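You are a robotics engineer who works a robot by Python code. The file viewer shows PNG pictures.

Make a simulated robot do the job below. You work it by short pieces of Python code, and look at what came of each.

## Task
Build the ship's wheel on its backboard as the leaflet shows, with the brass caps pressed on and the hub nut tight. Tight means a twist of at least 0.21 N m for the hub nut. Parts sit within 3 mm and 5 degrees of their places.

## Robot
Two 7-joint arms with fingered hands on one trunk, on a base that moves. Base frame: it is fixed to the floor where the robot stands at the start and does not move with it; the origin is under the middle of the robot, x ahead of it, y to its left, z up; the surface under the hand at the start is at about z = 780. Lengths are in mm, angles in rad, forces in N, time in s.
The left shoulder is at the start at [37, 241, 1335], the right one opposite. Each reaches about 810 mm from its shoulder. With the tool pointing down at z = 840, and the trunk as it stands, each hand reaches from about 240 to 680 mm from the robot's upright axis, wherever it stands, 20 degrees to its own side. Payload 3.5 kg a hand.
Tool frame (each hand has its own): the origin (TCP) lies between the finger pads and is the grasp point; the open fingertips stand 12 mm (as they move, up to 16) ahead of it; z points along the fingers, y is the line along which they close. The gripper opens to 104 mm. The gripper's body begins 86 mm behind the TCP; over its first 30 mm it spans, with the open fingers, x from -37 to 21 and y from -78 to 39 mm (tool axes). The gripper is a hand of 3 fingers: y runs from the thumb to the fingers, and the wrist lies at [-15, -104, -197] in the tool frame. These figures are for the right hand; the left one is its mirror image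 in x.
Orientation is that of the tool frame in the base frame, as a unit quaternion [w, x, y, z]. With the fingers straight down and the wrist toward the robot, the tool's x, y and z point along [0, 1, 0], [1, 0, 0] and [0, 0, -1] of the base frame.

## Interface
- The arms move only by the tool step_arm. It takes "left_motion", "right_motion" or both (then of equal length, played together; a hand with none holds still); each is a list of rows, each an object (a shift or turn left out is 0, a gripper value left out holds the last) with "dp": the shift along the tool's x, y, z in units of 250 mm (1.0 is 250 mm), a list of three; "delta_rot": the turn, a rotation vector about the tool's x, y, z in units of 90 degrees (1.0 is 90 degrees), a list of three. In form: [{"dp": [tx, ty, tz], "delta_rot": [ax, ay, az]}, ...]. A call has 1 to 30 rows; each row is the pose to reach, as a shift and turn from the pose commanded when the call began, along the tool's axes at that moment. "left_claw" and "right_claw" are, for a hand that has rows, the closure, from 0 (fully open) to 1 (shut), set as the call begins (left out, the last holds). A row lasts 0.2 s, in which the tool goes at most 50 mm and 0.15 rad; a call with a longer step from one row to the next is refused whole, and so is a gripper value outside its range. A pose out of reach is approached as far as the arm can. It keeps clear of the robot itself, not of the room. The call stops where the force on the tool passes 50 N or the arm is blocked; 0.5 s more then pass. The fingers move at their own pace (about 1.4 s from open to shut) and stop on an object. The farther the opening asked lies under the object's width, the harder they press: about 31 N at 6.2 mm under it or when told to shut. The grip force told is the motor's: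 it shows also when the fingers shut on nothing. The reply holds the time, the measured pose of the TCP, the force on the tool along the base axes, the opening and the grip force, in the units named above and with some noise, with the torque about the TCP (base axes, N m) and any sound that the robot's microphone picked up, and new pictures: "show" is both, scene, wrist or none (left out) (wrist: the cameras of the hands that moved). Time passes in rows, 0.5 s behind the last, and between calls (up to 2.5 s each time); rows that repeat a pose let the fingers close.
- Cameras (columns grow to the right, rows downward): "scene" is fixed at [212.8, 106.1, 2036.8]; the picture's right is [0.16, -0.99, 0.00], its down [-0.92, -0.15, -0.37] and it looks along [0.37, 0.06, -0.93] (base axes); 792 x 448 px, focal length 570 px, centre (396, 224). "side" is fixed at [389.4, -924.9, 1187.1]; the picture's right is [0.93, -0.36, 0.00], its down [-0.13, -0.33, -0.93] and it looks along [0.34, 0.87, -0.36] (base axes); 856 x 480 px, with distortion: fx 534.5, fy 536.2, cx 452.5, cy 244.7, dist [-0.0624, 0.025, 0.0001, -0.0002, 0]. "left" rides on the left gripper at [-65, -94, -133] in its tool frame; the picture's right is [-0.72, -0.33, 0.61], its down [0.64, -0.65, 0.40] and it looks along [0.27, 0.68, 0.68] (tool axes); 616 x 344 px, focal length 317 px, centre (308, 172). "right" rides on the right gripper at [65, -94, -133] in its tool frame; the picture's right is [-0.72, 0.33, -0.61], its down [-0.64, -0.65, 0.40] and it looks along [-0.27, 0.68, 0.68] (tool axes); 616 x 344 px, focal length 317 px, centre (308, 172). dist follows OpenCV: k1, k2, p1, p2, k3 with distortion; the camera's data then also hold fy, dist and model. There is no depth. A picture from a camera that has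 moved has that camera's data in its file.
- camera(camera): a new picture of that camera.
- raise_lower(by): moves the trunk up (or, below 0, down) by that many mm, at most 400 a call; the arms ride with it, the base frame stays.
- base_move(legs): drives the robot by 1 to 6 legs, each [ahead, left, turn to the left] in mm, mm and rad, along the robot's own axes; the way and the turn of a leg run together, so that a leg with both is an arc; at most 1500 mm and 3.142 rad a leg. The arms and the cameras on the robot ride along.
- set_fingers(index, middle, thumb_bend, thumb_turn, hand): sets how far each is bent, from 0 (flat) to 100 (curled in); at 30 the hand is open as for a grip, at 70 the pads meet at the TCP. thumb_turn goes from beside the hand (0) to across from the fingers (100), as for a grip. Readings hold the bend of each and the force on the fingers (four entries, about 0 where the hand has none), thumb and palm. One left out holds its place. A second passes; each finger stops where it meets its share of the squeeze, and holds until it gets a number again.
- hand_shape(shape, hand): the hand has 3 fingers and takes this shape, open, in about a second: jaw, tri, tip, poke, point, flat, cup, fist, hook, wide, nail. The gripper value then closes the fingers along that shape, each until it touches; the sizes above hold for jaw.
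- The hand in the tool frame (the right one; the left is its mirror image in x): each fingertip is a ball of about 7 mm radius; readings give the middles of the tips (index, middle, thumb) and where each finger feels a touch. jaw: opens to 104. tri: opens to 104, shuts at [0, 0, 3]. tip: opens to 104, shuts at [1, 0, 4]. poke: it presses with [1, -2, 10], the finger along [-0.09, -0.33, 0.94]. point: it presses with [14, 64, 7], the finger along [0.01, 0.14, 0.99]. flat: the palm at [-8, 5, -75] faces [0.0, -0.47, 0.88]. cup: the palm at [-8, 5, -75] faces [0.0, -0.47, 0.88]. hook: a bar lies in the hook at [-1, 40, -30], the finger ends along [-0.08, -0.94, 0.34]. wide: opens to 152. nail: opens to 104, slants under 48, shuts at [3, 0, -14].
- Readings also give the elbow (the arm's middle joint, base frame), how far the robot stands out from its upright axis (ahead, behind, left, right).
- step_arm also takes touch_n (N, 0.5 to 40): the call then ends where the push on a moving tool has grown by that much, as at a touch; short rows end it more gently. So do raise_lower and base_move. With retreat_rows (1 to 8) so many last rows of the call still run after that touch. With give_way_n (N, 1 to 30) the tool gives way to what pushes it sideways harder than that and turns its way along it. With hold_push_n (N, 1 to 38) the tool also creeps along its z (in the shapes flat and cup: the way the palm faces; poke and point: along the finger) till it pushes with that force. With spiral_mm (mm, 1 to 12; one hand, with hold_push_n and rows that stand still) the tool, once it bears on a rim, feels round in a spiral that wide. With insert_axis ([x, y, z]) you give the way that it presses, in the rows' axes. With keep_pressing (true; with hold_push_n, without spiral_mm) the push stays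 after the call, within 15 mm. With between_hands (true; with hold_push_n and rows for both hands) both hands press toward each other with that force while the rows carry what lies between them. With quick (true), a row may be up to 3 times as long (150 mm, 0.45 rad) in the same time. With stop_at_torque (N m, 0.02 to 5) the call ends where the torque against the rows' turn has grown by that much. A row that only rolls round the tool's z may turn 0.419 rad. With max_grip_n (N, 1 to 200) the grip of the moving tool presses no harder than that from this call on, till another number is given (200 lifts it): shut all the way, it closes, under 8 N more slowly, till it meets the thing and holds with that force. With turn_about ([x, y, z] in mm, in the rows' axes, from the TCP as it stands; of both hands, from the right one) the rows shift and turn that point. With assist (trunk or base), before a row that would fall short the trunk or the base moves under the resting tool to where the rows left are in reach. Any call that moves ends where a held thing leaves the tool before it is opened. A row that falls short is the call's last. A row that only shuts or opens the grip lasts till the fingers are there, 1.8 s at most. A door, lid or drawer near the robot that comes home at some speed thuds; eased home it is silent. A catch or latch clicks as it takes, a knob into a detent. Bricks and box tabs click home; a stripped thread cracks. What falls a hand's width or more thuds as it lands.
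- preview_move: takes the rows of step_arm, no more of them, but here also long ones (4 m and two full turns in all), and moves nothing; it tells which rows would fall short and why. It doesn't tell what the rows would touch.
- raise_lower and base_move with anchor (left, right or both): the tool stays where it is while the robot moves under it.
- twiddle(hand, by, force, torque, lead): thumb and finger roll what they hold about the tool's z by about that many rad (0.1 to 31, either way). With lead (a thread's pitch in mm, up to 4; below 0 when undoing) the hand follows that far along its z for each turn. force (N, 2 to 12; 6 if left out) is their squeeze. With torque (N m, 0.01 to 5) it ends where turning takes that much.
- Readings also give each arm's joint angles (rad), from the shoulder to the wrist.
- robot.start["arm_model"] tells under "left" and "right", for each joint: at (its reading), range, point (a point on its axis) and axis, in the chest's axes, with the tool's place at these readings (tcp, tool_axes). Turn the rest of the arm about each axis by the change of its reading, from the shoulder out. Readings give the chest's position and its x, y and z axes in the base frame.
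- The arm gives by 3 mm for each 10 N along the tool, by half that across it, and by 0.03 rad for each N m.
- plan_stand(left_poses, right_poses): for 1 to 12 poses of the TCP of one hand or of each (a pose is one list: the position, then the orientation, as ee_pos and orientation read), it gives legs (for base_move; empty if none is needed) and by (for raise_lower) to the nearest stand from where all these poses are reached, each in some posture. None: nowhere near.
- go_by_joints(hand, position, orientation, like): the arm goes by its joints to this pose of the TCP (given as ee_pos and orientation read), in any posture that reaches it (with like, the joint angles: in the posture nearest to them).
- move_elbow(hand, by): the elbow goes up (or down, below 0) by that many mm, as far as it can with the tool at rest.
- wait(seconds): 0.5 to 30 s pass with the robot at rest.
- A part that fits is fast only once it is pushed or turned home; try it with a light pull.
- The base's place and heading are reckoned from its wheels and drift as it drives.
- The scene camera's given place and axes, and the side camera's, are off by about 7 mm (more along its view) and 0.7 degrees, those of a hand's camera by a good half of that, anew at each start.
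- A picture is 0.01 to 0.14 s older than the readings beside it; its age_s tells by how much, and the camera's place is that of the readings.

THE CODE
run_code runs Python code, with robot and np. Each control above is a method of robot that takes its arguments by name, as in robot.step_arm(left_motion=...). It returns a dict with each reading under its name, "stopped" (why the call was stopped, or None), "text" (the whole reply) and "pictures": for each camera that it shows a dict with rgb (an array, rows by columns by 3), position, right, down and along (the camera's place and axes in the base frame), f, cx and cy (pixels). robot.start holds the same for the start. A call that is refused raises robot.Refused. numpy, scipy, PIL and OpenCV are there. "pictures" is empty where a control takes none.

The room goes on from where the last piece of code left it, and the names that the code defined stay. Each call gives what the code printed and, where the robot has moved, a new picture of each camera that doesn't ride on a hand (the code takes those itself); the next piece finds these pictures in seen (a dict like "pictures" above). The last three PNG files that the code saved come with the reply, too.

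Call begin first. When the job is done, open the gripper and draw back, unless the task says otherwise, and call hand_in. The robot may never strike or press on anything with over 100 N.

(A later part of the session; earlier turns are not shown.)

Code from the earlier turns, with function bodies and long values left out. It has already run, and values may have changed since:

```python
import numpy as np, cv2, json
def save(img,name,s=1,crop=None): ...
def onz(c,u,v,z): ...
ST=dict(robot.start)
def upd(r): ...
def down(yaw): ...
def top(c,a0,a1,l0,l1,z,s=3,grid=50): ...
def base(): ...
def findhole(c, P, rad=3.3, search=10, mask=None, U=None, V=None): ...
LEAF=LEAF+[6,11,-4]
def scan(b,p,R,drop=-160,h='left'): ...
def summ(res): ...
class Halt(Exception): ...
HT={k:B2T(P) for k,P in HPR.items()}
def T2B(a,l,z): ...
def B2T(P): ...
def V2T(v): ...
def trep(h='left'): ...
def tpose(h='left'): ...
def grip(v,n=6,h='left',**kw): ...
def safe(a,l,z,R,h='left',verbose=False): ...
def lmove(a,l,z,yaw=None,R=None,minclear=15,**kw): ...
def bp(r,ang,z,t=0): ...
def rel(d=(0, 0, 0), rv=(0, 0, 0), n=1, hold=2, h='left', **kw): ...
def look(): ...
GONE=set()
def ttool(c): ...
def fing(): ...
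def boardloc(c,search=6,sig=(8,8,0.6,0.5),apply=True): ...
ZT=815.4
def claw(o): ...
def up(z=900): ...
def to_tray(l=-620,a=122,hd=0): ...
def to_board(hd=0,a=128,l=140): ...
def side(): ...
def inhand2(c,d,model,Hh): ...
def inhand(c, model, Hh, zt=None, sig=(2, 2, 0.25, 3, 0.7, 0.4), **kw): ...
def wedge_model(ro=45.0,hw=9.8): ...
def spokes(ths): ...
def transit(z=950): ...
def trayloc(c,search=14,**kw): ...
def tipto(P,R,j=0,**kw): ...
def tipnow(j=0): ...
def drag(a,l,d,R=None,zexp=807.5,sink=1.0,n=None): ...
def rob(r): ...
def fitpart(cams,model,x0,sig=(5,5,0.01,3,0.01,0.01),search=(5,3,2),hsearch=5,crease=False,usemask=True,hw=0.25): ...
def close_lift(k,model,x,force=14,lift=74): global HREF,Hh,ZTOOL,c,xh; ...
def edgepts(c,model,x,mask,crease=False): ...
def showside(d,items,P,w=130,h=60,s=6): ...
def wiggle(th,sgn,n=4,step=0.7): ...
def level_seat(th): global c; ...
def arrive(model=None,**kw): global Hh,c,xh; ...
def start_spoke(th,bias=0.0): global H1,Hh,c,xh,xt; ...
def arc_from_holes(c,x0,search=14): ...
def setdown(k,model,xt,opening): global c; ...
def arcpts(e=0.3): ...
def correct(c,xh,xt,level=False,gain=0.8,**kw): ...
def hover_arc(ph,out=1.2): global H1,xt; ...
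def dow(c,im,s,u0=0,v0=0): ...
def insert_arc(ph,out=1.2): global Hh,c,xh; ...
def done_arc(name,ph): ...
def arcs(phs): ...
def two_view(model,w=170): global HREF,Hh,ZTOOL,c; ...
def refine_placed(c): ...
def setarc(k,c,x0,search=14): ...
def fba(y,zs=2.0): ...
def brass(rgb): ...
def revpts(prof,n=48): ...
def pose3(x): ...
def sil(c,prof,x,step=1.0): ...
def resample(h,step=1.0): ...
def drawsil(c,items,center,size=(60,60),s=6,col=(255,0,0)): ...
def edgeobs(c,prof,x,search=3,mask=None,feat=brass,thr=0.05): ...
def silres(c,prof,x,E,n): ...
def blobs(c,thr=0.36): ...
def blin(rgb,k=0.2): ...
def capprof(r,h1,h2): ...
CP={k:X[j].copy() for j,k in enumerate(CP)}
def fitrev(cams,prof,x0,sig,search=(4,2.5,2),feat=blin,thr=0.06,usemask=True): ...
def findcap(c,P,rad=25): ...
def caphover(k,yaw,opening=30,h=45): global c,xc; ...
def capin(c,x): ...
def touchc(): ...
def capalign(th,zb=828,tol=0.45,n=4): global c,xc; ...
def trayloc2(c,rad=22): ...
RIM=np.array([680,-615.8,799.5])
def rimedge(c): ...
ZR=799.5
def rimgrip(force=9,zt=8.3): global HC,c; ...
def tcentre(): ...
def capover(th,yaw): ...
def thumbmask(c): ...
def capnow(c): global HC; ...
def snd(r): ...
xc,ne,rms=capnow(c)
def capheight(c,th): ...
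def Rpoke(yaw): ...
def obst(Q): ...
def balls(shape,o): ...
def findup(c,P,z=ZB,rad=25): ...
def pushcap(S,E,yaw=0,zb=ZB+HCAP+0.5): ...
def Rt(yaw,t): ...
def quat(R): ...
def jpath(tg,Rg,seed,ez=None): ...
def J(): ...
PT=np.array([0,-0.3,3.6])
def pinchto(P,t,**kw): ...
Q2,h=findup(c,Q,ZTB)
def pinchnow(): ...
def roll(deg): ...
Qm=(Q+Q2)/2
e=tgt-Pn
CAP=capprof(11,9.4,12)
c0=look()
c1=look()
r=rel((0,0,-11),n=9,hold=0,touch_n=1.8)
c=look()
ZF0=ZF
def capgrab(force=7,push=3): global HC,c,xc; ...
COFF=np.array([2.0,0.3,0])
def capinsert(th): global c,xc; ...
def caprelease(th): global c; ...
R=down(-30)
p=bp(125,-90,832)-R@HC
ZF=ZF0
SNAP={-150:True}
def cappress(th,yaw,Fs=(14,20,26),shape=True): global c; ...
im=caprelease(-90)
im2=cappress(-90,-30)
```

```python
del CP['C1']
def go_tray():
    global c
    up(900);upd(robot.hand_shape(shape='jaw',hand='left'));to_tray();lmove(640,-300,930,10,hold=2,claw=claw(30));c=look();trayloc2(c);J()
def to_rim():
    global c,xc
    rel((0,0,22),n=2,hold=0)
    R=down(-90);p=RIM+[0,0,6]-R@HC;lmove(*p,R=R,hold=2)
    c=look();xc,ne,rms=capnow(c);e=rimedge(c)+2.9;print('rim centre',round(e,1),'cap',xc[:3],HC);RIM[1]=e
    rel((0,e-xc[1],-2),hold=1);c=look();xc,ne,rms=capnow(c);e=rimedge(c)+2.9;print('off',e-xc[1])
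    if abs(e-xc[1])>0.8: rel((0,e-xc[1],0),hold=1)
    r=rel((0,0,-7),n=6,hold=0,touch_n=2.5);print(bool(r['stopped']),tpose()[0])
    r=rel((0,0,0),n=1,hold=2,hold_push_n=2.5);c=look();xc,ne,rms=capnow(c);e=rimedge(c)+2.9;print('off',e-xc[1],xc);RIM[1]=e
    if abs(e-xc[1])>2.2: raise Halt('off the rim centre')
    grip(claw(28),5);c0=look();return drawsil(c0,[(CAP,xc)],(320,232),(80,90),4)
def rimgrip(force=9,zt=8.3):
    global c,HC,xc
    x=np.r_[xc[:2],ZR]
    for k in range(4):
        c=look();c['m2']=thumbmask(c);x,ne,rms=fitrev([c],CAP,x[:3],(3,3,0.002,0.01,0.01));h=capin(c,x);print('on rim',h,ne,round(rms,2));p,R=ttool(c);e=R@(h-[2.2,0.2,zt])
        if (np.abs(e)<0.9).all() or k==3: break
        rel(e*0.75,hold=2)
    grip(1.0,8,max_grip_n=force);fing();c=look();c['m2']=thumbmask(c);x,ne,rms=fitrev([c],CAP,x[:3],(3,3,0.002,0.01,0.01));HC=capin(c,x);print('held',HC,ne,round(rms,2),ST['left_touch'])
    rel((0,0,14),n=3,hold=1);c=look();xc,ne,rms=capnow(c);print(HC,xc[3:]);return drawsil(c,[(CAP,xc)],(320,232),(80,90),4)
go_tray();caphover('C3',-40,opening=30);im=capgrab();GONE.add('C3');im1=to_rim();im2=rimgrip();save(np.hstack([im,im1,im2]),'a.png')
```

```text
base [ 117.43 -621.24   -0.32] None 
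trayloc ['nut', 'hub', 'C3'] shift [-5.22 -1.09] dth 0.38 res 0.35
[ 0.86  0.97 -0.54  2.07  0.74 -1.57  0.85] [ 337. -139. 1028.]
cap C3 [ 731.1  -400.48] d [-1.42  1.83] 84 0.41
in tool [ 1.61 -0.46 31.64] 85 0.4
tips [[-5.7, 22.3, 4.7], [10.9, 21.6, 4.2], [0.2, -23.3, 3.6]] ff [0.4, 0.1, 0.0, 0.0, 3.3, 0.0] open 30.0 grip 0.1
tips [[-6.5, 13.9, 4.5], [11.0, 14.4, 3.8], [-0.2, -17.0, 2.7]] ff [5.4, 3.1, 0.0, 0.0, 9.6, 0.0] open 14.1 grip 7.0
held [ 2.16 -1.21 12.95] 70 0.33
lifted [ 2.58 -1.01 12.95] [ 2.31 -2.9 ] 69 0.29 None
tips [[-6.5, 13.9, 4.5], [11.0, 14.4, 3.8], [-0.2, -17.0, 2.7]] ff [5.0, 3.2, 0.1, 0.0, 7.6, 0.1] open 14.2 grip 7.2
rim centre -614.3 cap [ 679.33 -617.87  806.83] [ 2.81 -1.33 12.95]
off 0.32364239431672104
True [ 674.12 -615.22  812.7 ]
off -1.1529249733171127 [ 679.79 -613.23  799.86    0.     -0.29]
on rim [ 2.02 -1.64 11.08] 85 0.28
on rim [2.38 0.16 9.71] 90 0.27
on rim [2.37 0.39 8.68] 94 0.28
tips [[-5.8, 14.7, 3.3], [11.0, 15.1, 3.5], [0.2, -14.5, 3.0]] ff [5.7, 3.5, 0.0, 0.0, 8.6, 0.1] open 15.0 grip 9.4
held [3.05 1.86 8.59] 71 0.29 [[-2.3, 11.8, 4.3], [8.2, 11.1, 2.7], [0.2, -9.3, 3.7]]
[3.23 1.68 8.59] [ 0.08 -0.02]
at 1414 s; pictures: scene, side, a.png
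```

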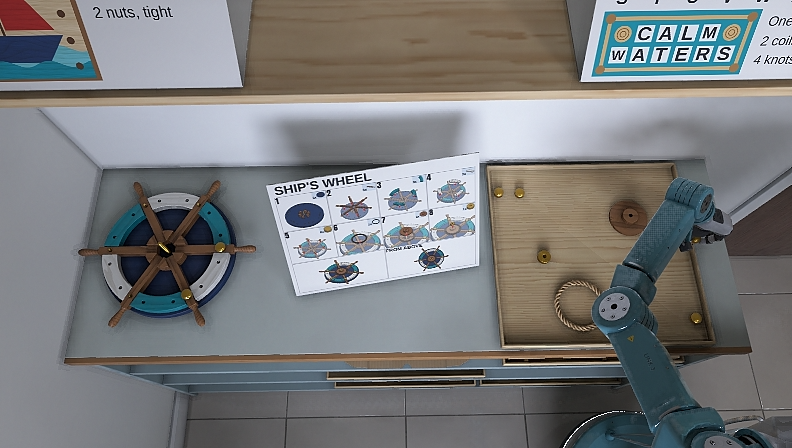

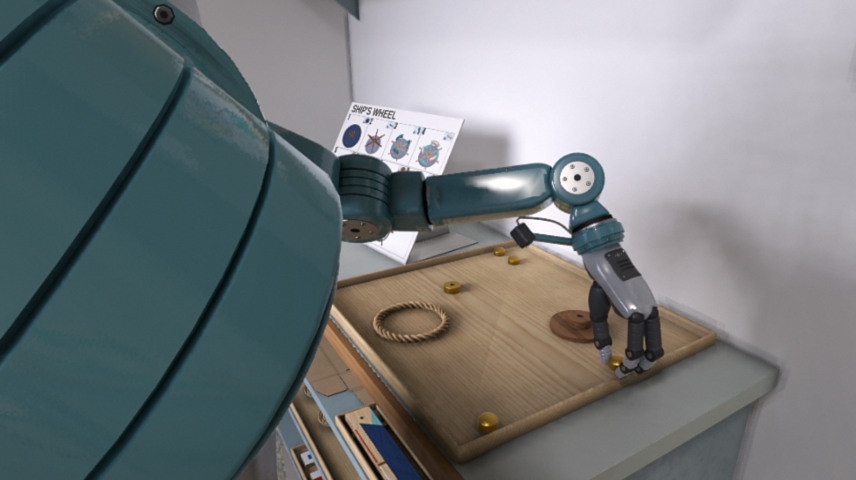

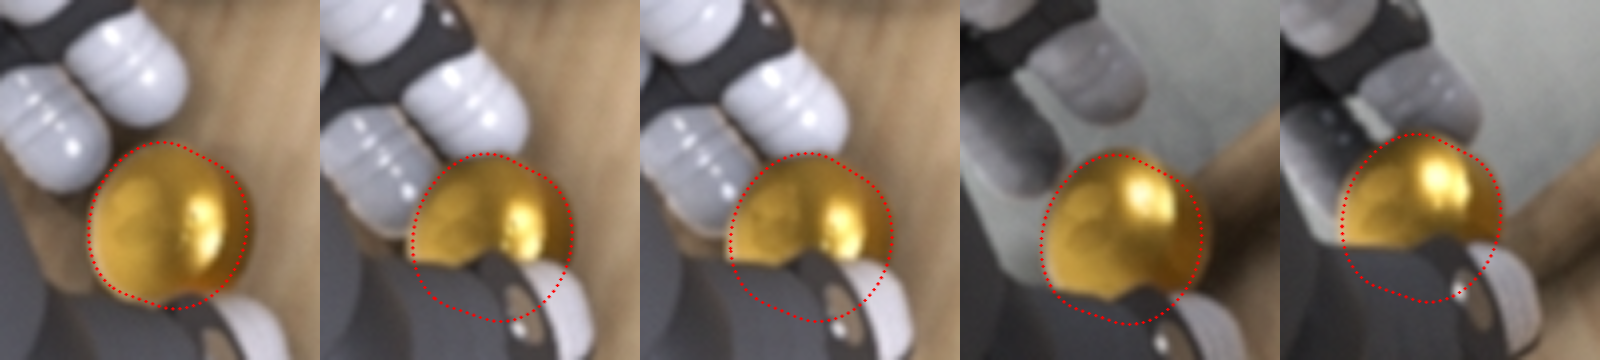

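```python
def capinsert(th):
    global c,xc
    for k in range(3):
        r=rel((0,0,0),n=1,hold=7,hold_push_n=3.5);c=look();boardloc(c,4);xc,ne,rms=capnow(c);e=xc[:3]-bp(125,th,ZT);print('cap-pin',e,xc[3:],V2T(r['left_wrist_force']),snd(r),'tool z %.1f'%ttool(c)[0][2])
        if e[2]<5.8: return True
        rel((-e[0]*0.8,-e[1]*0.8,4.5),hold=2);capalign(th,827,tol=0.5,n=2)
    return False
def carry_cap(th,yaw):
    global c
    lmove(640,-500,860,-50);up(930);to_board();lmove(650,590,890,0,hold=2);c=look();boardloc(c,14);c=look();boardloc(c,4);capnow(c);fing();J()
    im=capover(th,yaw);capalign(th,827.3,tol=0.5);ok=capinsert(th);J()
    return ok,np.hstack([cv2.resize(im,(396,360)),drawsil(c,[(CAP,xc)],(330,232),(100,90),4)])
ok,im=carry_cap(-30,-10);save(im,'a.png');print(ok)
```

```text
base [124.78 149.62  -0.02] None 
boardloc ['T10', 'T11', 'W30', 'W31', 'W21'] y [ 7.04  2.42 -1.   -0.14] res [0.1 0.1 0.1 0.1 0.1]
boardloc ['T10', 'T11', 'W30', 'W31', 'W21'] y [ 0.01 -0.01 -1.01 -0.  ] res [0.1 0.1 0.1 0.  0. ]
tips [[-5.8, 14.7, 3.3], [11.0, 15.1, 3.5], [0.4, -14.7, 3.2]] ff [5.9, 4.9, 0.0, 0.0, 8.8, 0.0] open 14.5 grip 8.8
[ 0.5   1.18 -0.24  1.79  1.03 -1.14  0.33] [ 272.  660. 1047.]
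boardloc ['T10', 'T11'] y [ 0.17  0.37 -0.2   0.16] res [0.1 0.1]
boardloc ['T10', 'T11', 'W20'] y [ 0.5   0.04  0.23 -0.19] res [0.4 0.1 0.4]
err [ 0.36  0.44 -2.75] HC [3.38 1.53 8.59] 74 0.28
boardloc ['T10', 'T11', 'W20'] y [-0.55  0.02 -0.18 -0.  ] res [0.4 0.1 0.1]
err [0.32 0.09 0.34] HC [3.37 1.53 8.59] 74 0.27
boardloc ['T10', 'T11', 'W20'] y [ 0.83 -0.52 -0.61 -0.05] res [0.4 0.1 0.1]
cap-pin [0.34 0.34 4.39] [1.94 0.45] [ 0.24 -0.77  4.4 ] [] tool z 828.4
[ 1.    0.66 -0.53  1.11  0.89 -1.08 -0.09] [ 403.  556. 1001.]
True
at 1430 s; pictures: scene, side, a.png
```

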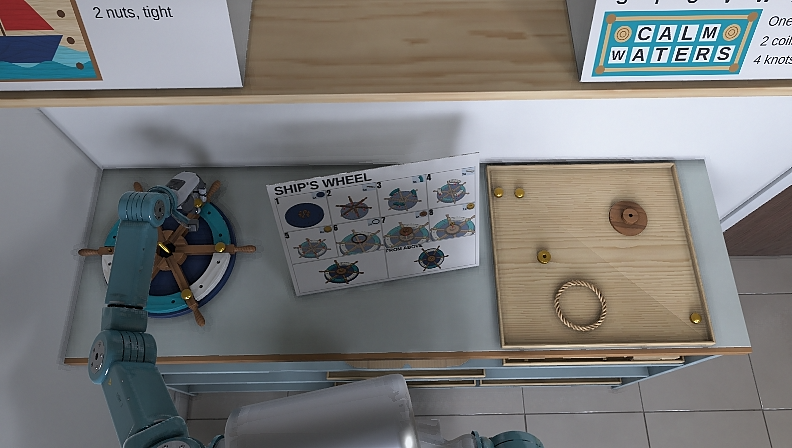

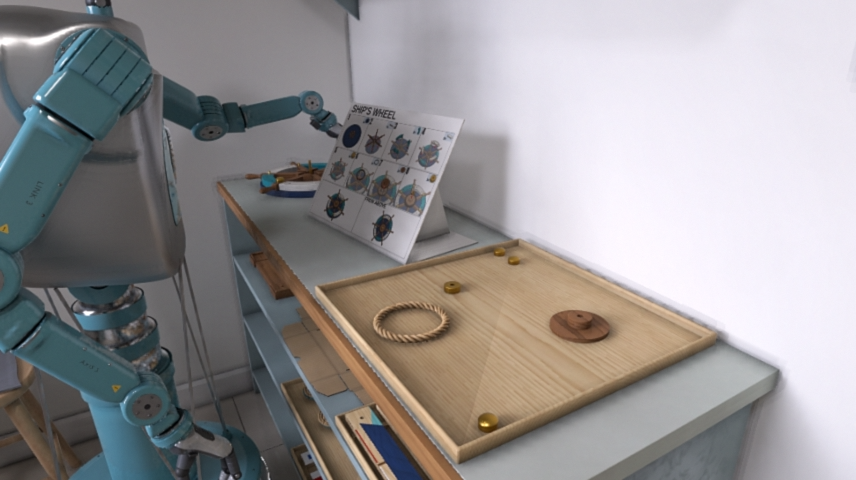

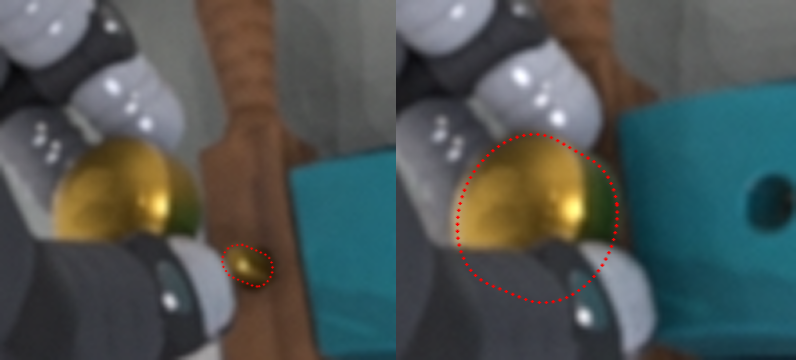

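```python
im=caprelease(-30);im2=cappress(-30,0);save(np.hstack([im,im2]),'a.png',2);print(SNAP)
```

```text
[]
boardloc ['T10', 'T11', 'W20'] y [-1.02  0.2   0.15  0.08] res [0.3 0.1 0.2]
boardloc ['T10', 'T11'] y [ 0.07 -0.5  -1.31  0.13] res [0.1 0.1]
touch True [-2.1   0.11  0.27] []
14 [-0.92  0.38  0.69] [-2.13  0.57 13.8 ] ['heard: snap']
20 [ 0.91 -0.74  0.4 ] [-3.79  0.01 20.1 ] []
boardloc ['T10', 'T11'] y [0.9  0.41 0.23 0.11] res [0.1 0. ]
[ 0.72  0.76 -0.34  1.47  0.73 -0.83  0.24] [342. 588. 973.]
{-150: True, -90: True, -30: True}
at 1446 s; pictures: scene, side, a.png
```

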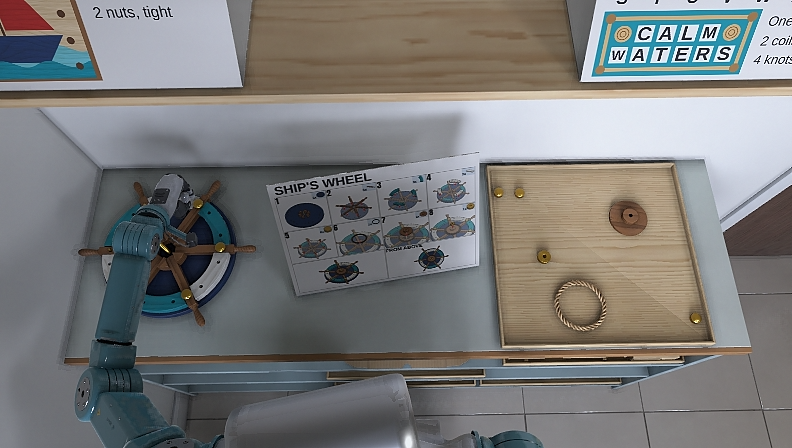

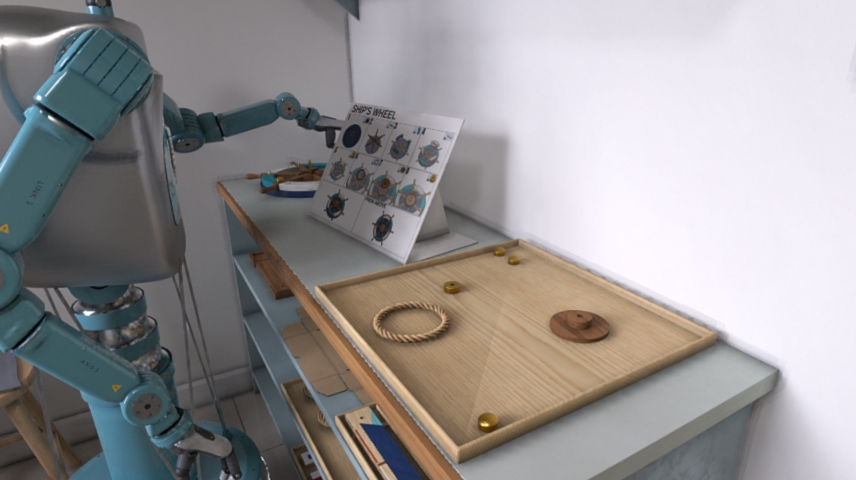

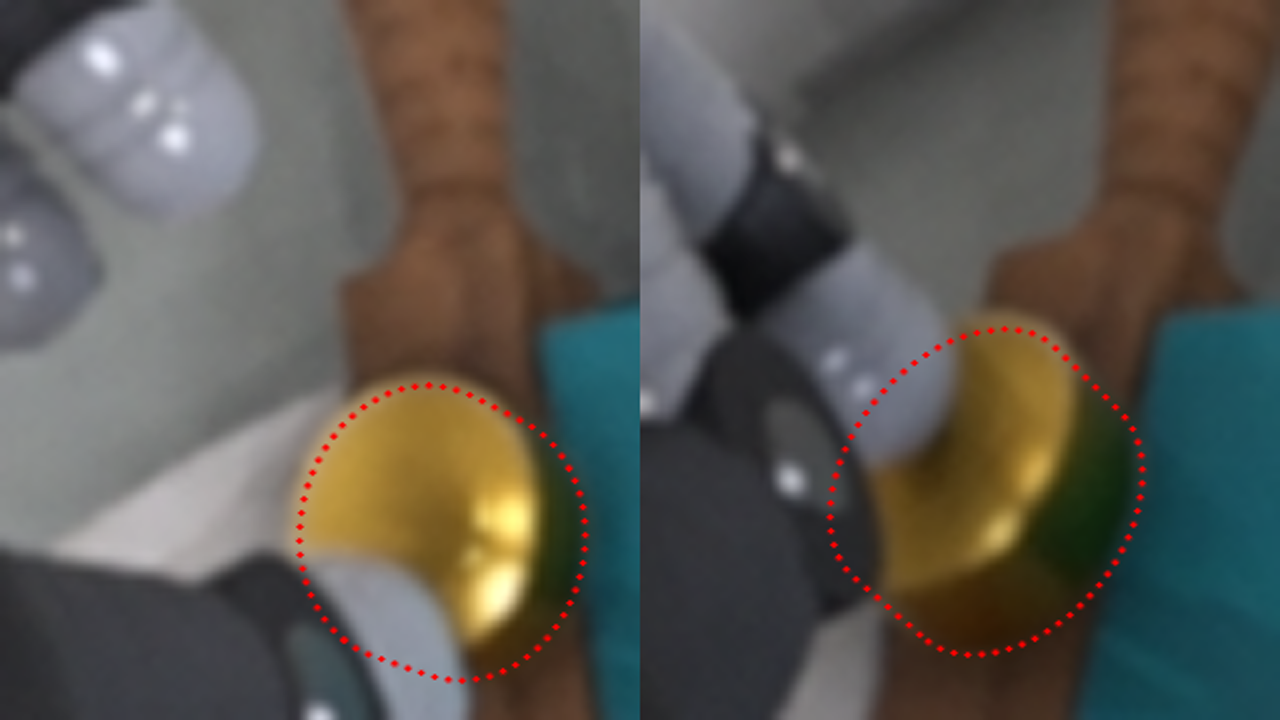

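```python
lmove(700,540,900,0);go_tray()
for k in ('C4','C5'):
    for yaw in (0,15,30,45): print(k,yaw,safe(CP[k][0],CP[k][1],798,down(yaw)))
print(LEAF.min(0),LEAF.max(0))
```

```text
base [ 118.22 -636.04   -0.51] None 
trayloc ['nut', 'hub'] shift [-13.26   0.3 ] dth -0.13 res 0.30
[ 0.76  0.91 -0.39  2.06  0.71 -1.62  0.75] [ 342. -164. 1007.]
C4 0 (True, 'bwall', 35, array([ 1.07,  0.57, -0.55,  0.86,  0.78, -0.95, -0.02]))
C4 15 (True, 'bwall', 37, array([ 1.04,  0.55, -0.55,  0.95,  0.53, -1.02,  0.38]))
C4 30 (True, 'bwall', 39, array([ 1.05,  0.5 , -0.56,  0.95,  0.33, -1.13,  0.71]))
C4 45 (True, 'bwall', 44, array([ 1.1 ,  0.42, -0.58,  0.87,  0.18, -1.23,  0.98]))
C5 0 (True, 'leaf', 19, array([ 1.17,  0.56, -0.52,  0.6 ,  0.89, -0.89, -0.26]))
C5 15 (True, 'bwall', 34, array([ 1.11,  0.56, -0.52,  0.75,  0.62, -0.94,  0.2 ]))
C5 30 (True, 'bwall', 37, array([ 1.1 ,  0.52, -0.53,  0.78,  0.39, -1.02,  0.57]))
C5 45 (True, 'bwall', 42, array([ 1.15,  0.46, -0.54,  0.71,  0.22, -1.12,  0.87]))
[ 570.13 -118.41  782.  ] [ 784.3   321.86 1038.12]
at 1455 s; pictures: scene, side
```

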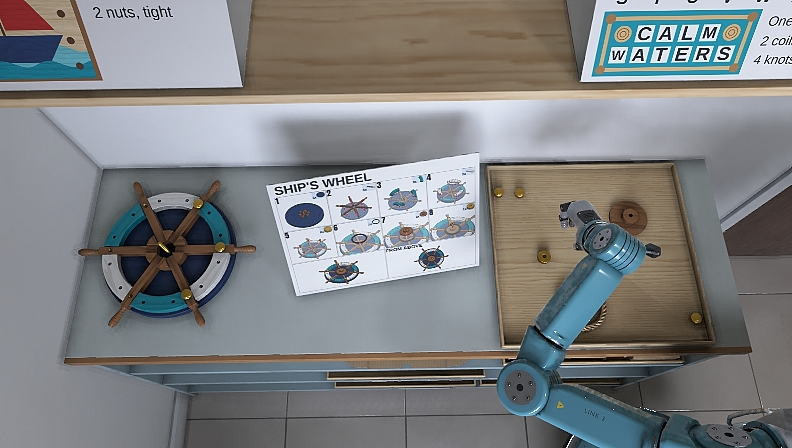

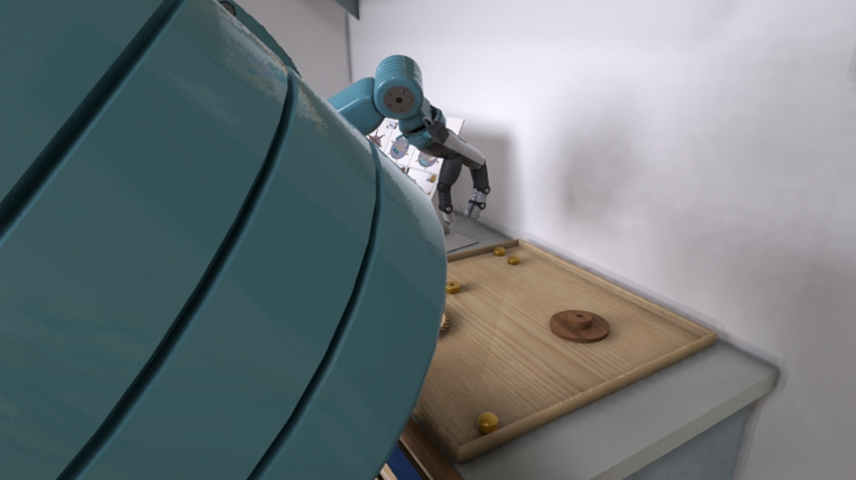

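```python
def to_rim(via=None):
    global c,xc
    rel((0,0,22),n=2,hold=0)
    if via: lmove(*via)
    R=down(-90);p=RIM+[0,0,6]-R@HC;lmove(*p,R=R,hold=2)
    c=look();xc,ne,rms=capnow(c);e=rimedge(c)+2.9;print('rim centre',round(e,1),'cap',xc[:3],HC);RIM[1]=e
    rel((0,e-xc[1],-2),hold=1);c=look();xc,ne,rms=capnow(c);e=rimedge(c)+2.9;print('off',e-xc[1])
    if abs(e-xc[1])>0.8: rel((0,e-xc[1],0),hold=1)
    r=rel((0,0,-7),n=6,hold=0,touch_n=2.5);print(bool(r['stopped']),tpose()[0])
    r=rel((0,0,0),n=1,hold=2,hold_push_n=2.5);c=look();xc,ne,rms=capnow(c);e=rimedge(c)+2.9;print('off',e-xc[1],xc);RIM[1]=e
    if abs(e-xc[1])>2.2: raise Halt('off the rim centre')
    grip(claw(28),5);c0=look();return drawsil(c0,[(CAP,xc)],(320,232),(80,90),4)
lmove(760,-250,880,45,hold=2);c=look();x5,ne,rms=findcap(c,CP['C5']);print(x5);save(top(c,780,860,-220,-150,799.5,8,10),'b.png')
caphover('C4',15,opening=30);im=capgrab();GONE.add('C4');im1=to_rim((660,-460,826,-40));im2=rimgrip();save(np.hstack([im,im1,im2]),'a.png')
```

```text
[ 815.73 -185.2   785.6    -0.      0.  ]
cap C4 [ 813.93 -235.08] d [-0.59 -0.26] 85 0.3
in tool [ 1.48  0.36 31.21] 83 0.37
tips [[-5.6, 22.4, 3.7], [11.4, 21.4, 2.6], [-0.1, -23.1, 3.2]] ff [1.5, 0.1, 0.0, 0.0, 1.4, 0.0] open 31.6 grip 0.0
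tips [[-6.0, 14.4, 3.6], [11.0, 17.0, 3.2], [-0.4, -15.8, 3.8]] ff [6.2, 2.0, 0.0, 0.1, 6.1, 0.0] open 17.2 grip 7.4
held [ 2.56  0.39 12.87] 67 0.42
lifted [ 2.69 -0.46 12.87] [ 1.32 -1.13] 71 0.39 None
tips [[-6.0, 14.4, 3.6], [11.5, 15.3, 4.0], [0.2, -17.6, 3.0]] ff [2.7, 1.2, 0.0, 0.0, 3.6, 0.0] open 16.0 grip 5.3
STOPPED left stopped in row 7 (left hand): the held thing left the tool; the commanded pose is now the measured one
Traceback (most recent call last):
  File "code176", line 4, in to_rim
    if via: lmove(*via)
            ~~~~~^^^^^^
  File "code28", line 13, in lmove
    return tmove(a,l,z,R=R,**kw)
  File "code27", line 29, in tmove
    return move(h,T2B(a,l,z),RR,**kw)
  File "code23", line 9, in move
    if r['stopped'] or np.linalg.norm(p1-p)>6 or np.degrees(Rot.from_matrix(R1.T@R).magnitude())>3: raise Halt('move failed')
                                                                                                    ^^^^^^^^^^^^^^^^^^^^^^^^^
Halt: move failed
at 1467 s; pictures: scene, side, b.png
```

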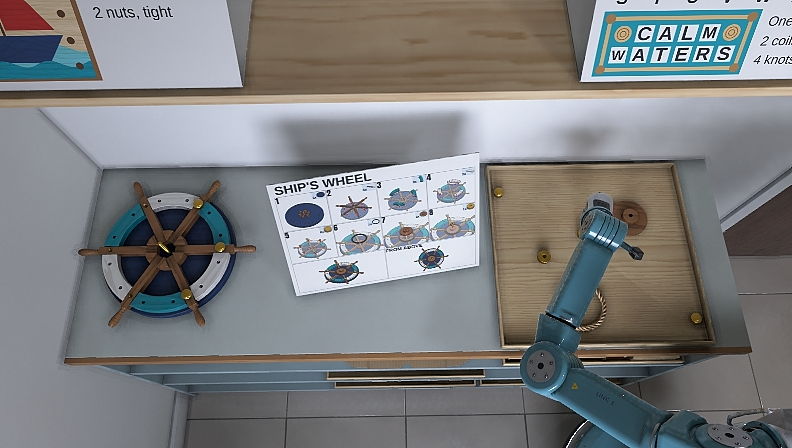

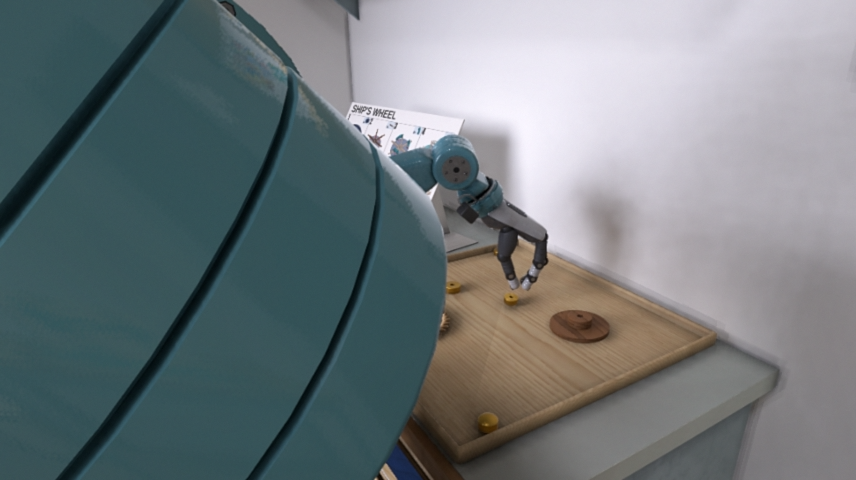

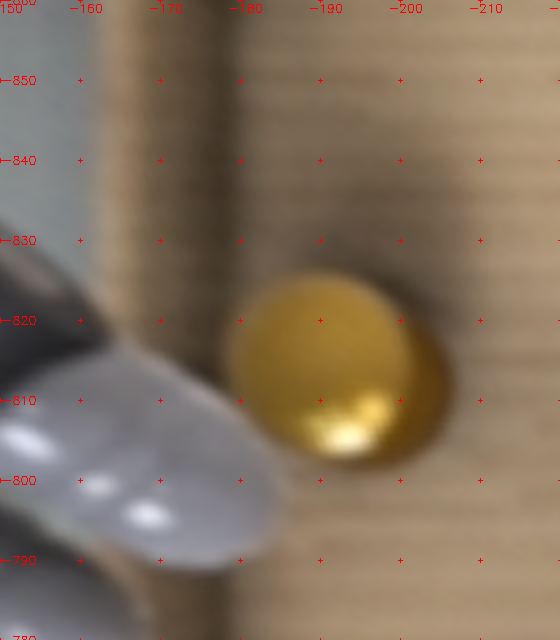

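```python
p,R=tpose();print(p);lmove(690,-330,870,0,claw=claw(32),hold=2);c=look();b=blobs(c);print([(np.round(B2T(onz(c,u,v,ZF+8))[:2],1).tolist(),A) for u,v,A in b]);save(c['rgb'],'a.png',2)
```

```text
[ 717.12 -375.32  825.4 ]
[([663.4, -278.2], 48.5), ([706.1, -366.2], 808.5)]
at 1469 s; pictures: scene, side, a.png
```

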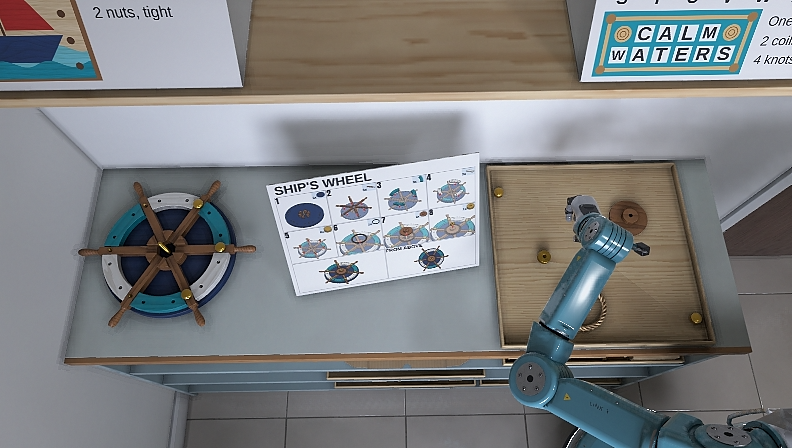

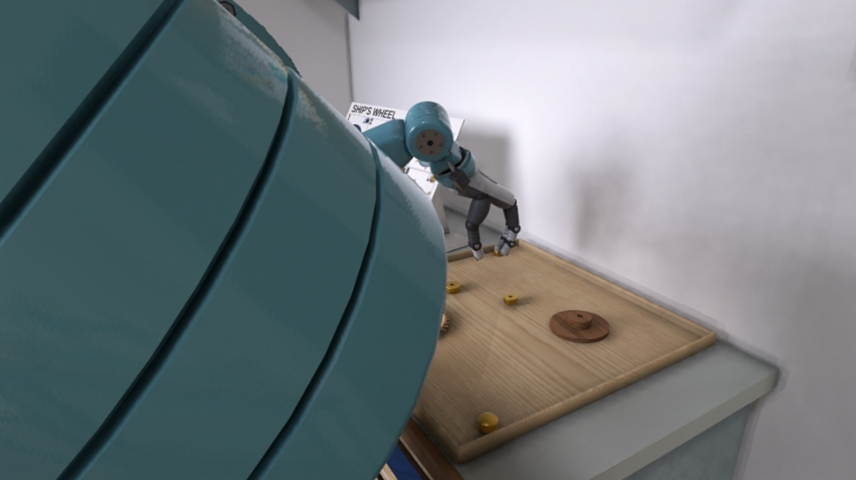

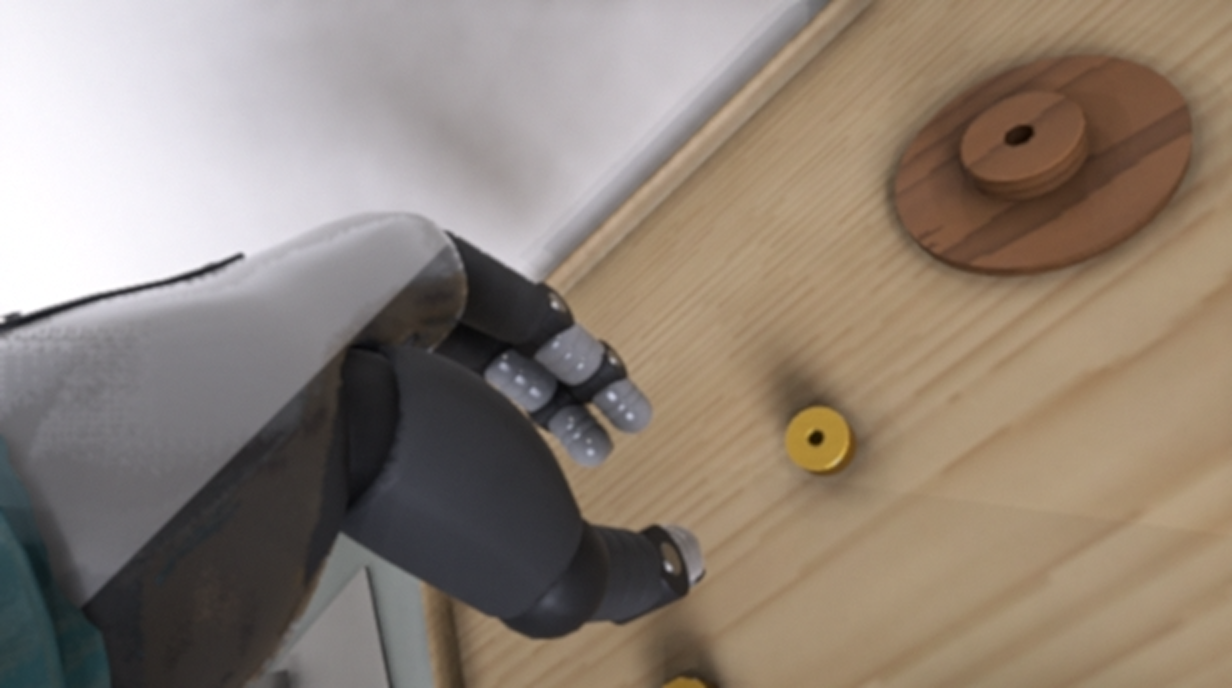

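```python
Q,h=findup(c,np.array([706,-366.]),ZF);print(Q,h['score'])
for YF in (0,-20,-40):
    print(YF,[(t,)+tuple(safe(*(np.r_[Q[:2],ZF+10]-Rt(YF,t)@PT),Rt(YF,t))[:3]) for t in (42,36,0,-48,-54)])
b=base()
for a in (600,680):
    for t in (-48,-54): print(a,t,summ(scan(b,[a,-615,808],Rt(-90,t))))
for yaw in (-20,):
    for t in (42,-48): print(yaw,t,summ(scan(b,[Q[0],Q[1],797],Rt(yaw,t))))
```

```text
[ 705.69 -365.99  797.6 ] 0.8772194385528564
0 [(42, True, 'table', 27), (36, True, 'table', 41), (0, True, 'table', 67), (-48, True, 'table', 24), (-54, True, 'table', 14)]
-20 [(42, True, 'table', 27), (36, True, 'table', 41), (0, True, 'table', 67), (-48, True, 'table', 24), (-54, True, 'table', 14)]
-40 [(42, True, 'table', 27), (36, True, 'table', 41), (0, True, 'table', 67), (-48, False, 'table', 24), (-54, False, 'table', 14)]
600 -48 -
600 -54 -
680 -48 -
680 -54 -
-20 42 ez1075 m0.72 q4=1.7 table25 (worst table25)
-20 -48 ez975 m0.57 q4=0.7 table23 (worst table23)
at 1469 s; pictures: none, as the robot has not moved
```

```python
YF=0;print(safe(*(np.r_[651,-274,804]-Rt(YF,-48)@PT),Rt(YF,-48)),safe(*(np.r_[651,-274,804]-Rt(15,-48)@PT),Rt(15,-48)))
upd(robot.hand_shape(shape='tip',hand='left'));grip(claw(31),6)
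pinchto(np.r_[Q[:2],ZF+45],42);pinchto(np.r_[Q[:2],ZF+28],42,hold=2);c=look();Q2,h=findup(c,Q,ZF);print(Q2,h['score']);J()
Qm=(Q+Q2)/2;p,R=ttool(c);e=np.r_[Qm[:2],ZF+12]-(p+R@PT);print(e)
rel(e*[1,1,0],hold=1);rel((0,0,e[2]),n=5,hold=0,touch_n=2.5);r=rel((0,0,-4),n=5,hold=0,touch_n=1.8);print(bool(r['stopped']),pinchnow());fing()
c0=look();Q3,h=findup(c0,Q,ZF);p,R=ttool(c0);print('cap in pinch',R.T@(Q3-(p+R@PT)),Q3-(p+R@PT))
grip(1.0,8,max_grip_n=6);fing();c0=look()
rel((0,0,8),n=3,hold=0);r=roll(-90);print(r['stopped'],pinchnow());fing();c1=look();J()
save(np.hstack([drawsil(c0,[],(320,232),(100,110),5),drawsil(c1,[],(320,232),(100,110),5)]),'a.png')
```

```text
(True, 'table', 33, array([ 0.35,  0.85, -0.09,  1.34,  1.76, -0.99, -0.14])) (True, 'table', 33, array([ 0.13,  0.89, -0.02,  1.59,  1.56, -0.68,  0.25]))
Traceback (most recent call last):
  File "code179", line 3, in <module>
    pinchto(np.r_[Q[:2],ZF+45],42);pinchto(np.r_[Q[:2],ZF+28],42,hold=2);c=look();Q2,h=findup(c,Q,ZF);print(Q2,h['score']);J()
                                                                                       ~~~~~~^^^^^^^^
  File "code147", line 6, in findup
    h=findhole(c,T2B(q[0],q[1],z+HCAP),3.0,5);return B2T(h['P']),h
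                                                         ~^^^^^
TypeError: 'NoneType' object is not subscriptable
at 1474 s; pictures: scene, side
```

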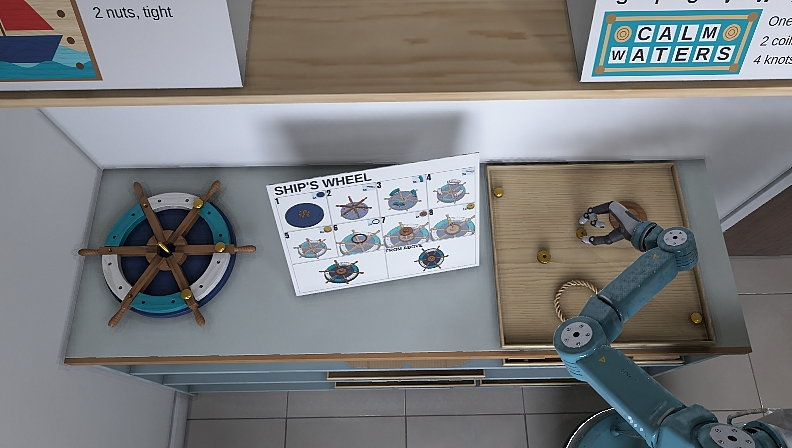

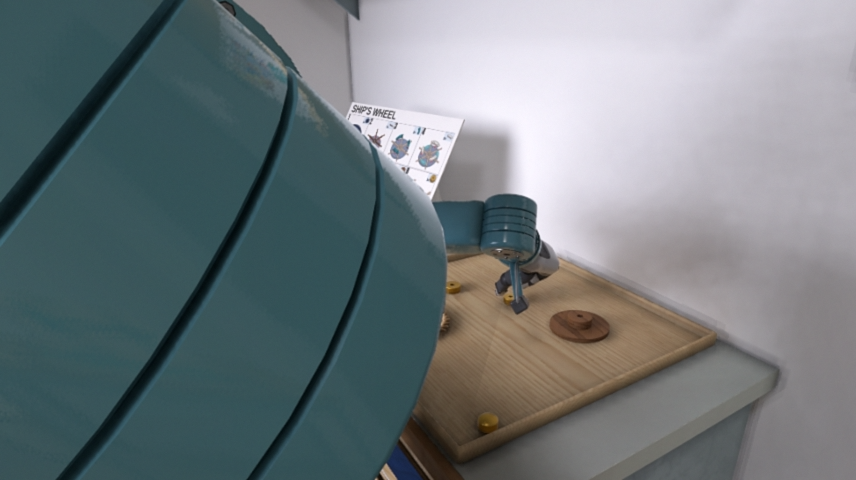

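```python
CAPU=[(r,12-z) for r,z in CAP];c['m2']=thumbmask(c)
x,ne,rms=fitrev(c,CAPU,np.r_[Q[:2],ZF],(2,2,0.002,0.01,0.01));print(x[:3]-Q,ne,rms);im=drawsil(c,[(CAPU,np.r_[Q[:2],ZF])],(340,232),(100,110),5)
Qm=Q.copy();Qm[:2]=0.6*Q[:2]+0.4*x[:2];p,R=ttool(c);e=np.r_[Qm[:2],ZF+12]-(p+R@PT);print(e)
rel(e*[1,1,0],hold=1);rel((0,0,e[2]),n=5,hold=0,touch_n=2.5);r=rel((0,0,-4),n=5,hold=0,touch_n=1.8);print(bool(r['stopped']),pinchnow());fing()
grip(1.0,8,max_grip_n=6);fing();c0=look()
save(np.hstack([im,drawsil(c0,[],(320,232),(100,110),5)]),'a.png');print(ST['left_touch'])
```

```text
[  0.02   1.42 -12.  ] 117 0.38669916878379423
[ -1.45   1.15 -16.41]
True [ 705.81 -366.29  793.62]
tips [[0.4, 21.6, 4.0], [8.2, -4.7, -47.4], [-0.4, -23.9, 2.8]] ff [0.1, 0.1, 0.0, 0.1, 0.1, 0.1] open 32.6 grip 0.1
tips [[0.4, 13.2, 4.0], [9.0, -1.6, -58.6], [0.2, -18.3, 3.2]] ff [5.5, 0.1, 0.0, 0.0, 6.1, 0.0] open 16.8 grip 5.7
[[0.5, 10.0, 4.8], None, [-1.1, -12.6, 2.5]]
at 1481 s; pictures: scene, side, a.png
```

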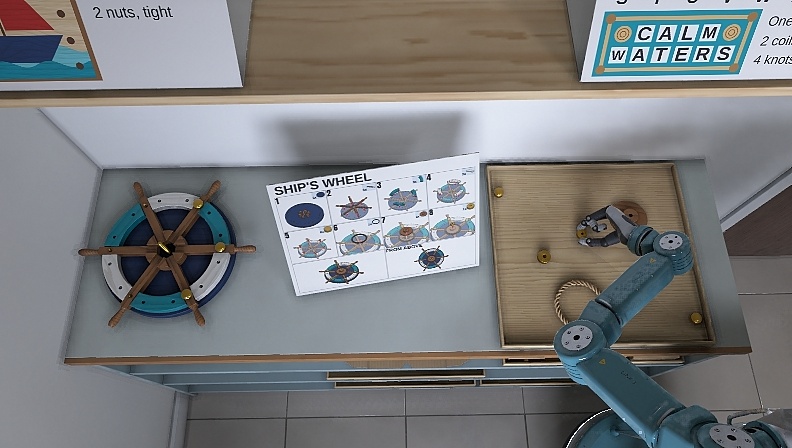

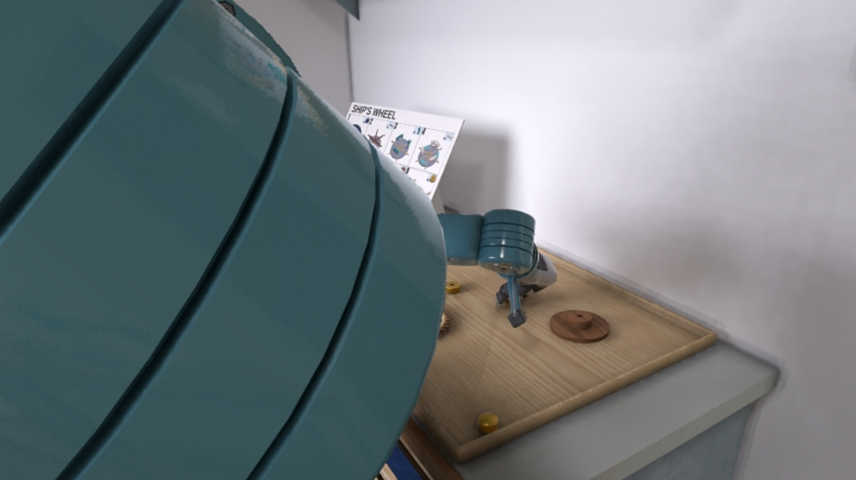

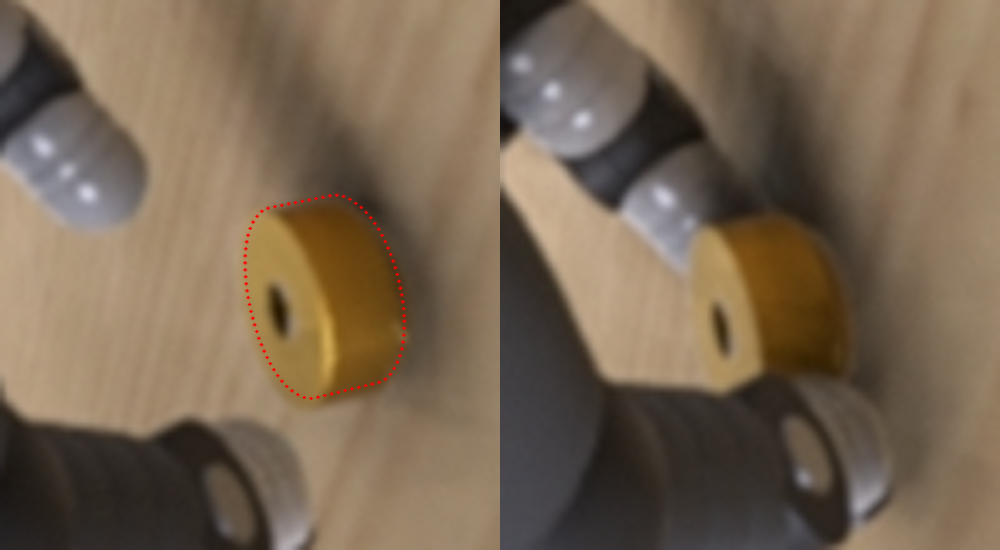

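```python
rel((0,0,9),n=3,hold=0);r=roll(-90);print(r['stopped'],pinchnow());fing();c0=look()
r=rel((0,0,-(pinchnow()[2]-ZF-9.5)),n=8,hold=0,touch_n=1.8);print(bool(r['stopped']),pinchnow())
grip(claw(29),5);r=roll(90);print(r['stopped'],pinchnow());fing();c1=look();J()
c1['m2']=thumbmask(c1);p,R=ttool(c1);Pn=p+R@PT
x,ne,rms=fitrev(c1,CAP,[Pn[0],Pn[1]+4.5,ZF+11,90,0],(3,3,0.002,0.3,3),search=(6,4,2));o,Rc=pose3(x);print(x,ne,rms,Rc[:,2])
tgt=o+Rc[:,2]*6.0;e=tgt-Pn;print(e)
save(np.hstack([drawsil(c0,[],(320,232),(100,110),5),drawsil(c1,[(CAP,x)],(320,232),(100,110),5)]),'a.png')
```

```text
None [ 705.62 -365.62  803.31]
tips [[0.3, 15.0, 4.5], [8.9, -3.2, -55.4], [0.2, -18.3, 3.2]] ff [3.0, 0.1, 0.0, 0.0, 2.9, 0.0] open 16.7 grip 3.0
False [ 705.32 -365.55  796.2 ]
None [ 705.94 -365.62  795.41]
tips [[0.3, 21.3, 3.5], [9.1, -4.8, -48.1], [-0.4, -23.0, 3.8]] ff [0.0, 0.0, 0.1, 0.0, 0.0, 0.1] open 30.7 grip 0.0
[ 0.9   0.46 -1.01  1.6  -0.11 -1.66  0.55] [ 408. -283.  950.]
[ 704.95 -360.66  796.6    90.19    0.72] 88 0.4759560299108072 [ 0.01 -1.   -0.  ]
[-0.51 -0.01  0.85]
at 1493 s; pictures: scene, side, a.png
```

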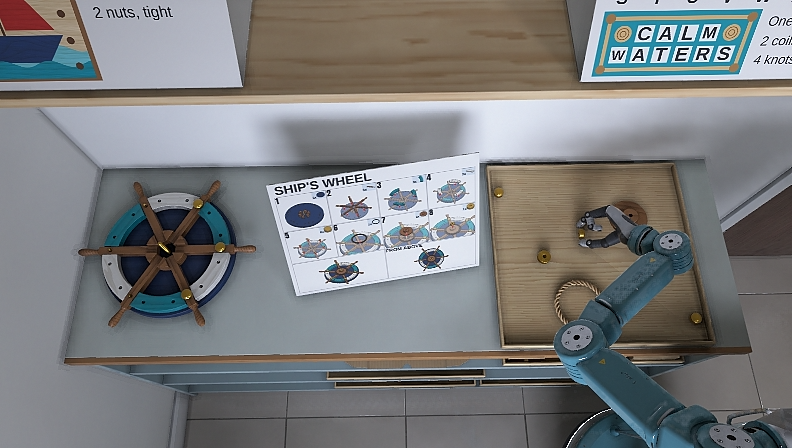

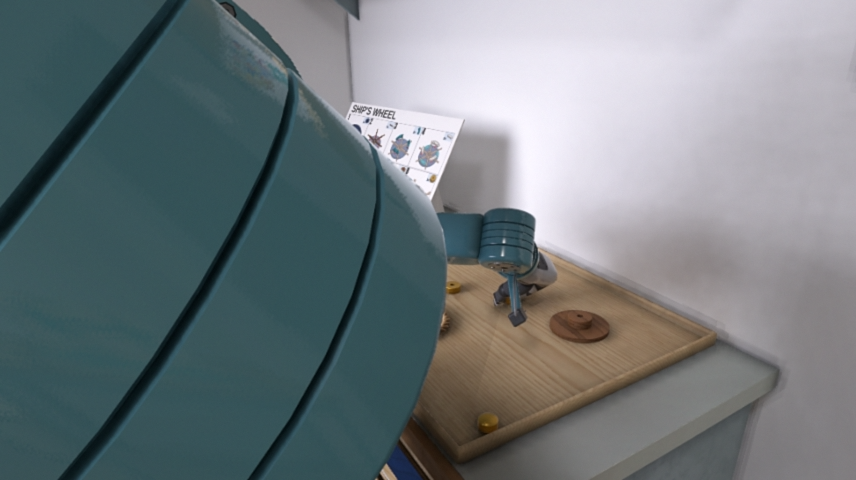

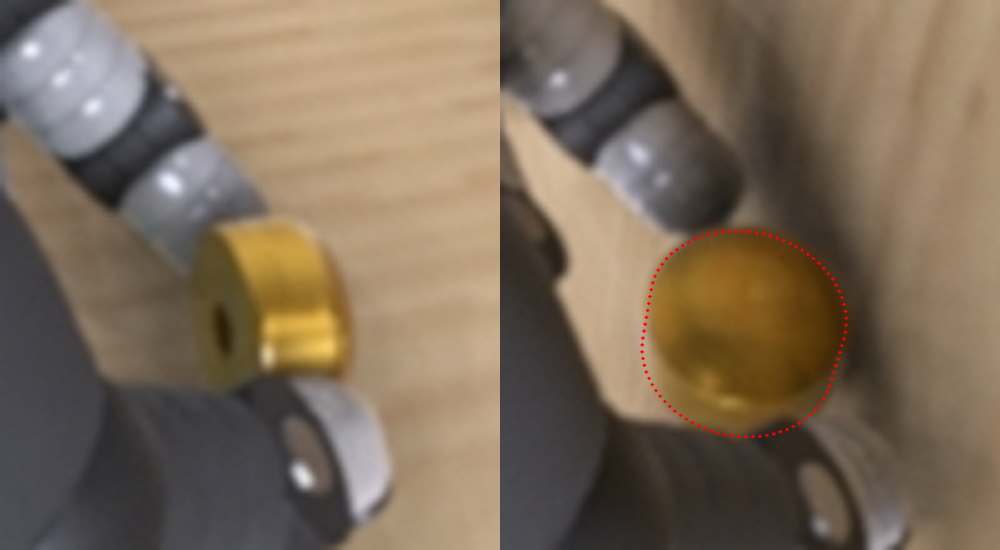

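```python
rel((0,0.5,0.9),hold=1)
grip(1.0,8,max_grip_n=6);fing()
rel((0,0,8),n=3,hold=0);r=roll(-90);print(r['stopped'],pinchnow());fing();c0=look()
N0=HT['nut'].copy();pinchto(np.r_[pinchnow()[:2],818],-48);pinchto([N0[0]-8,N0[1]-35,818],-48,hold=2);c=look()
h=findhole(c,T2B(*N0),3.7,8);print(B2T(h['P']),h['score'],N0);fing()
c['m2']=thumbmask(c);p,R=ttool(c);Pn=p+R@PT;x,ne,rms=fitrev(c,CAP,Pn-[0,0,5.7],(2,2,0.3,4,4));print(x,x[:3]-Pn,ne,rms)
save(drawsil(c,[(CAP,x)],(320,232),(200,160),4),'a.png')
```

```text
tips [[-0.1, 16.4, 4.5], [9.3, -3.3, -57.8], [0.3, -16.7, 3.2]] ff [4.3, 0.0, 0.1, 0.2, 4.3, 0.1] open 19.6 grip 5.6
None [ 705.59 -364.27  805.19]
tips [[-0.1, 16.4, 4.5], [9.1, -3.3, -58.7], [0.1, -16.1, 2.1]] ff [5.0, 0.1, 0.0, 0.0, 5.0, 0.1] open 20.0 grip 6.2
Traceback (most recent call last):
  File "code182", line 5, in <module>
    h=findhole(c,T2B(*N0),3.7,8);print(B2T(h['P']),h['score'],N0);fing()
                                           ~^^^^^
TypeError: 'NoneType' object is not subscriptable
at 1501 s; pictures: scene, side
```

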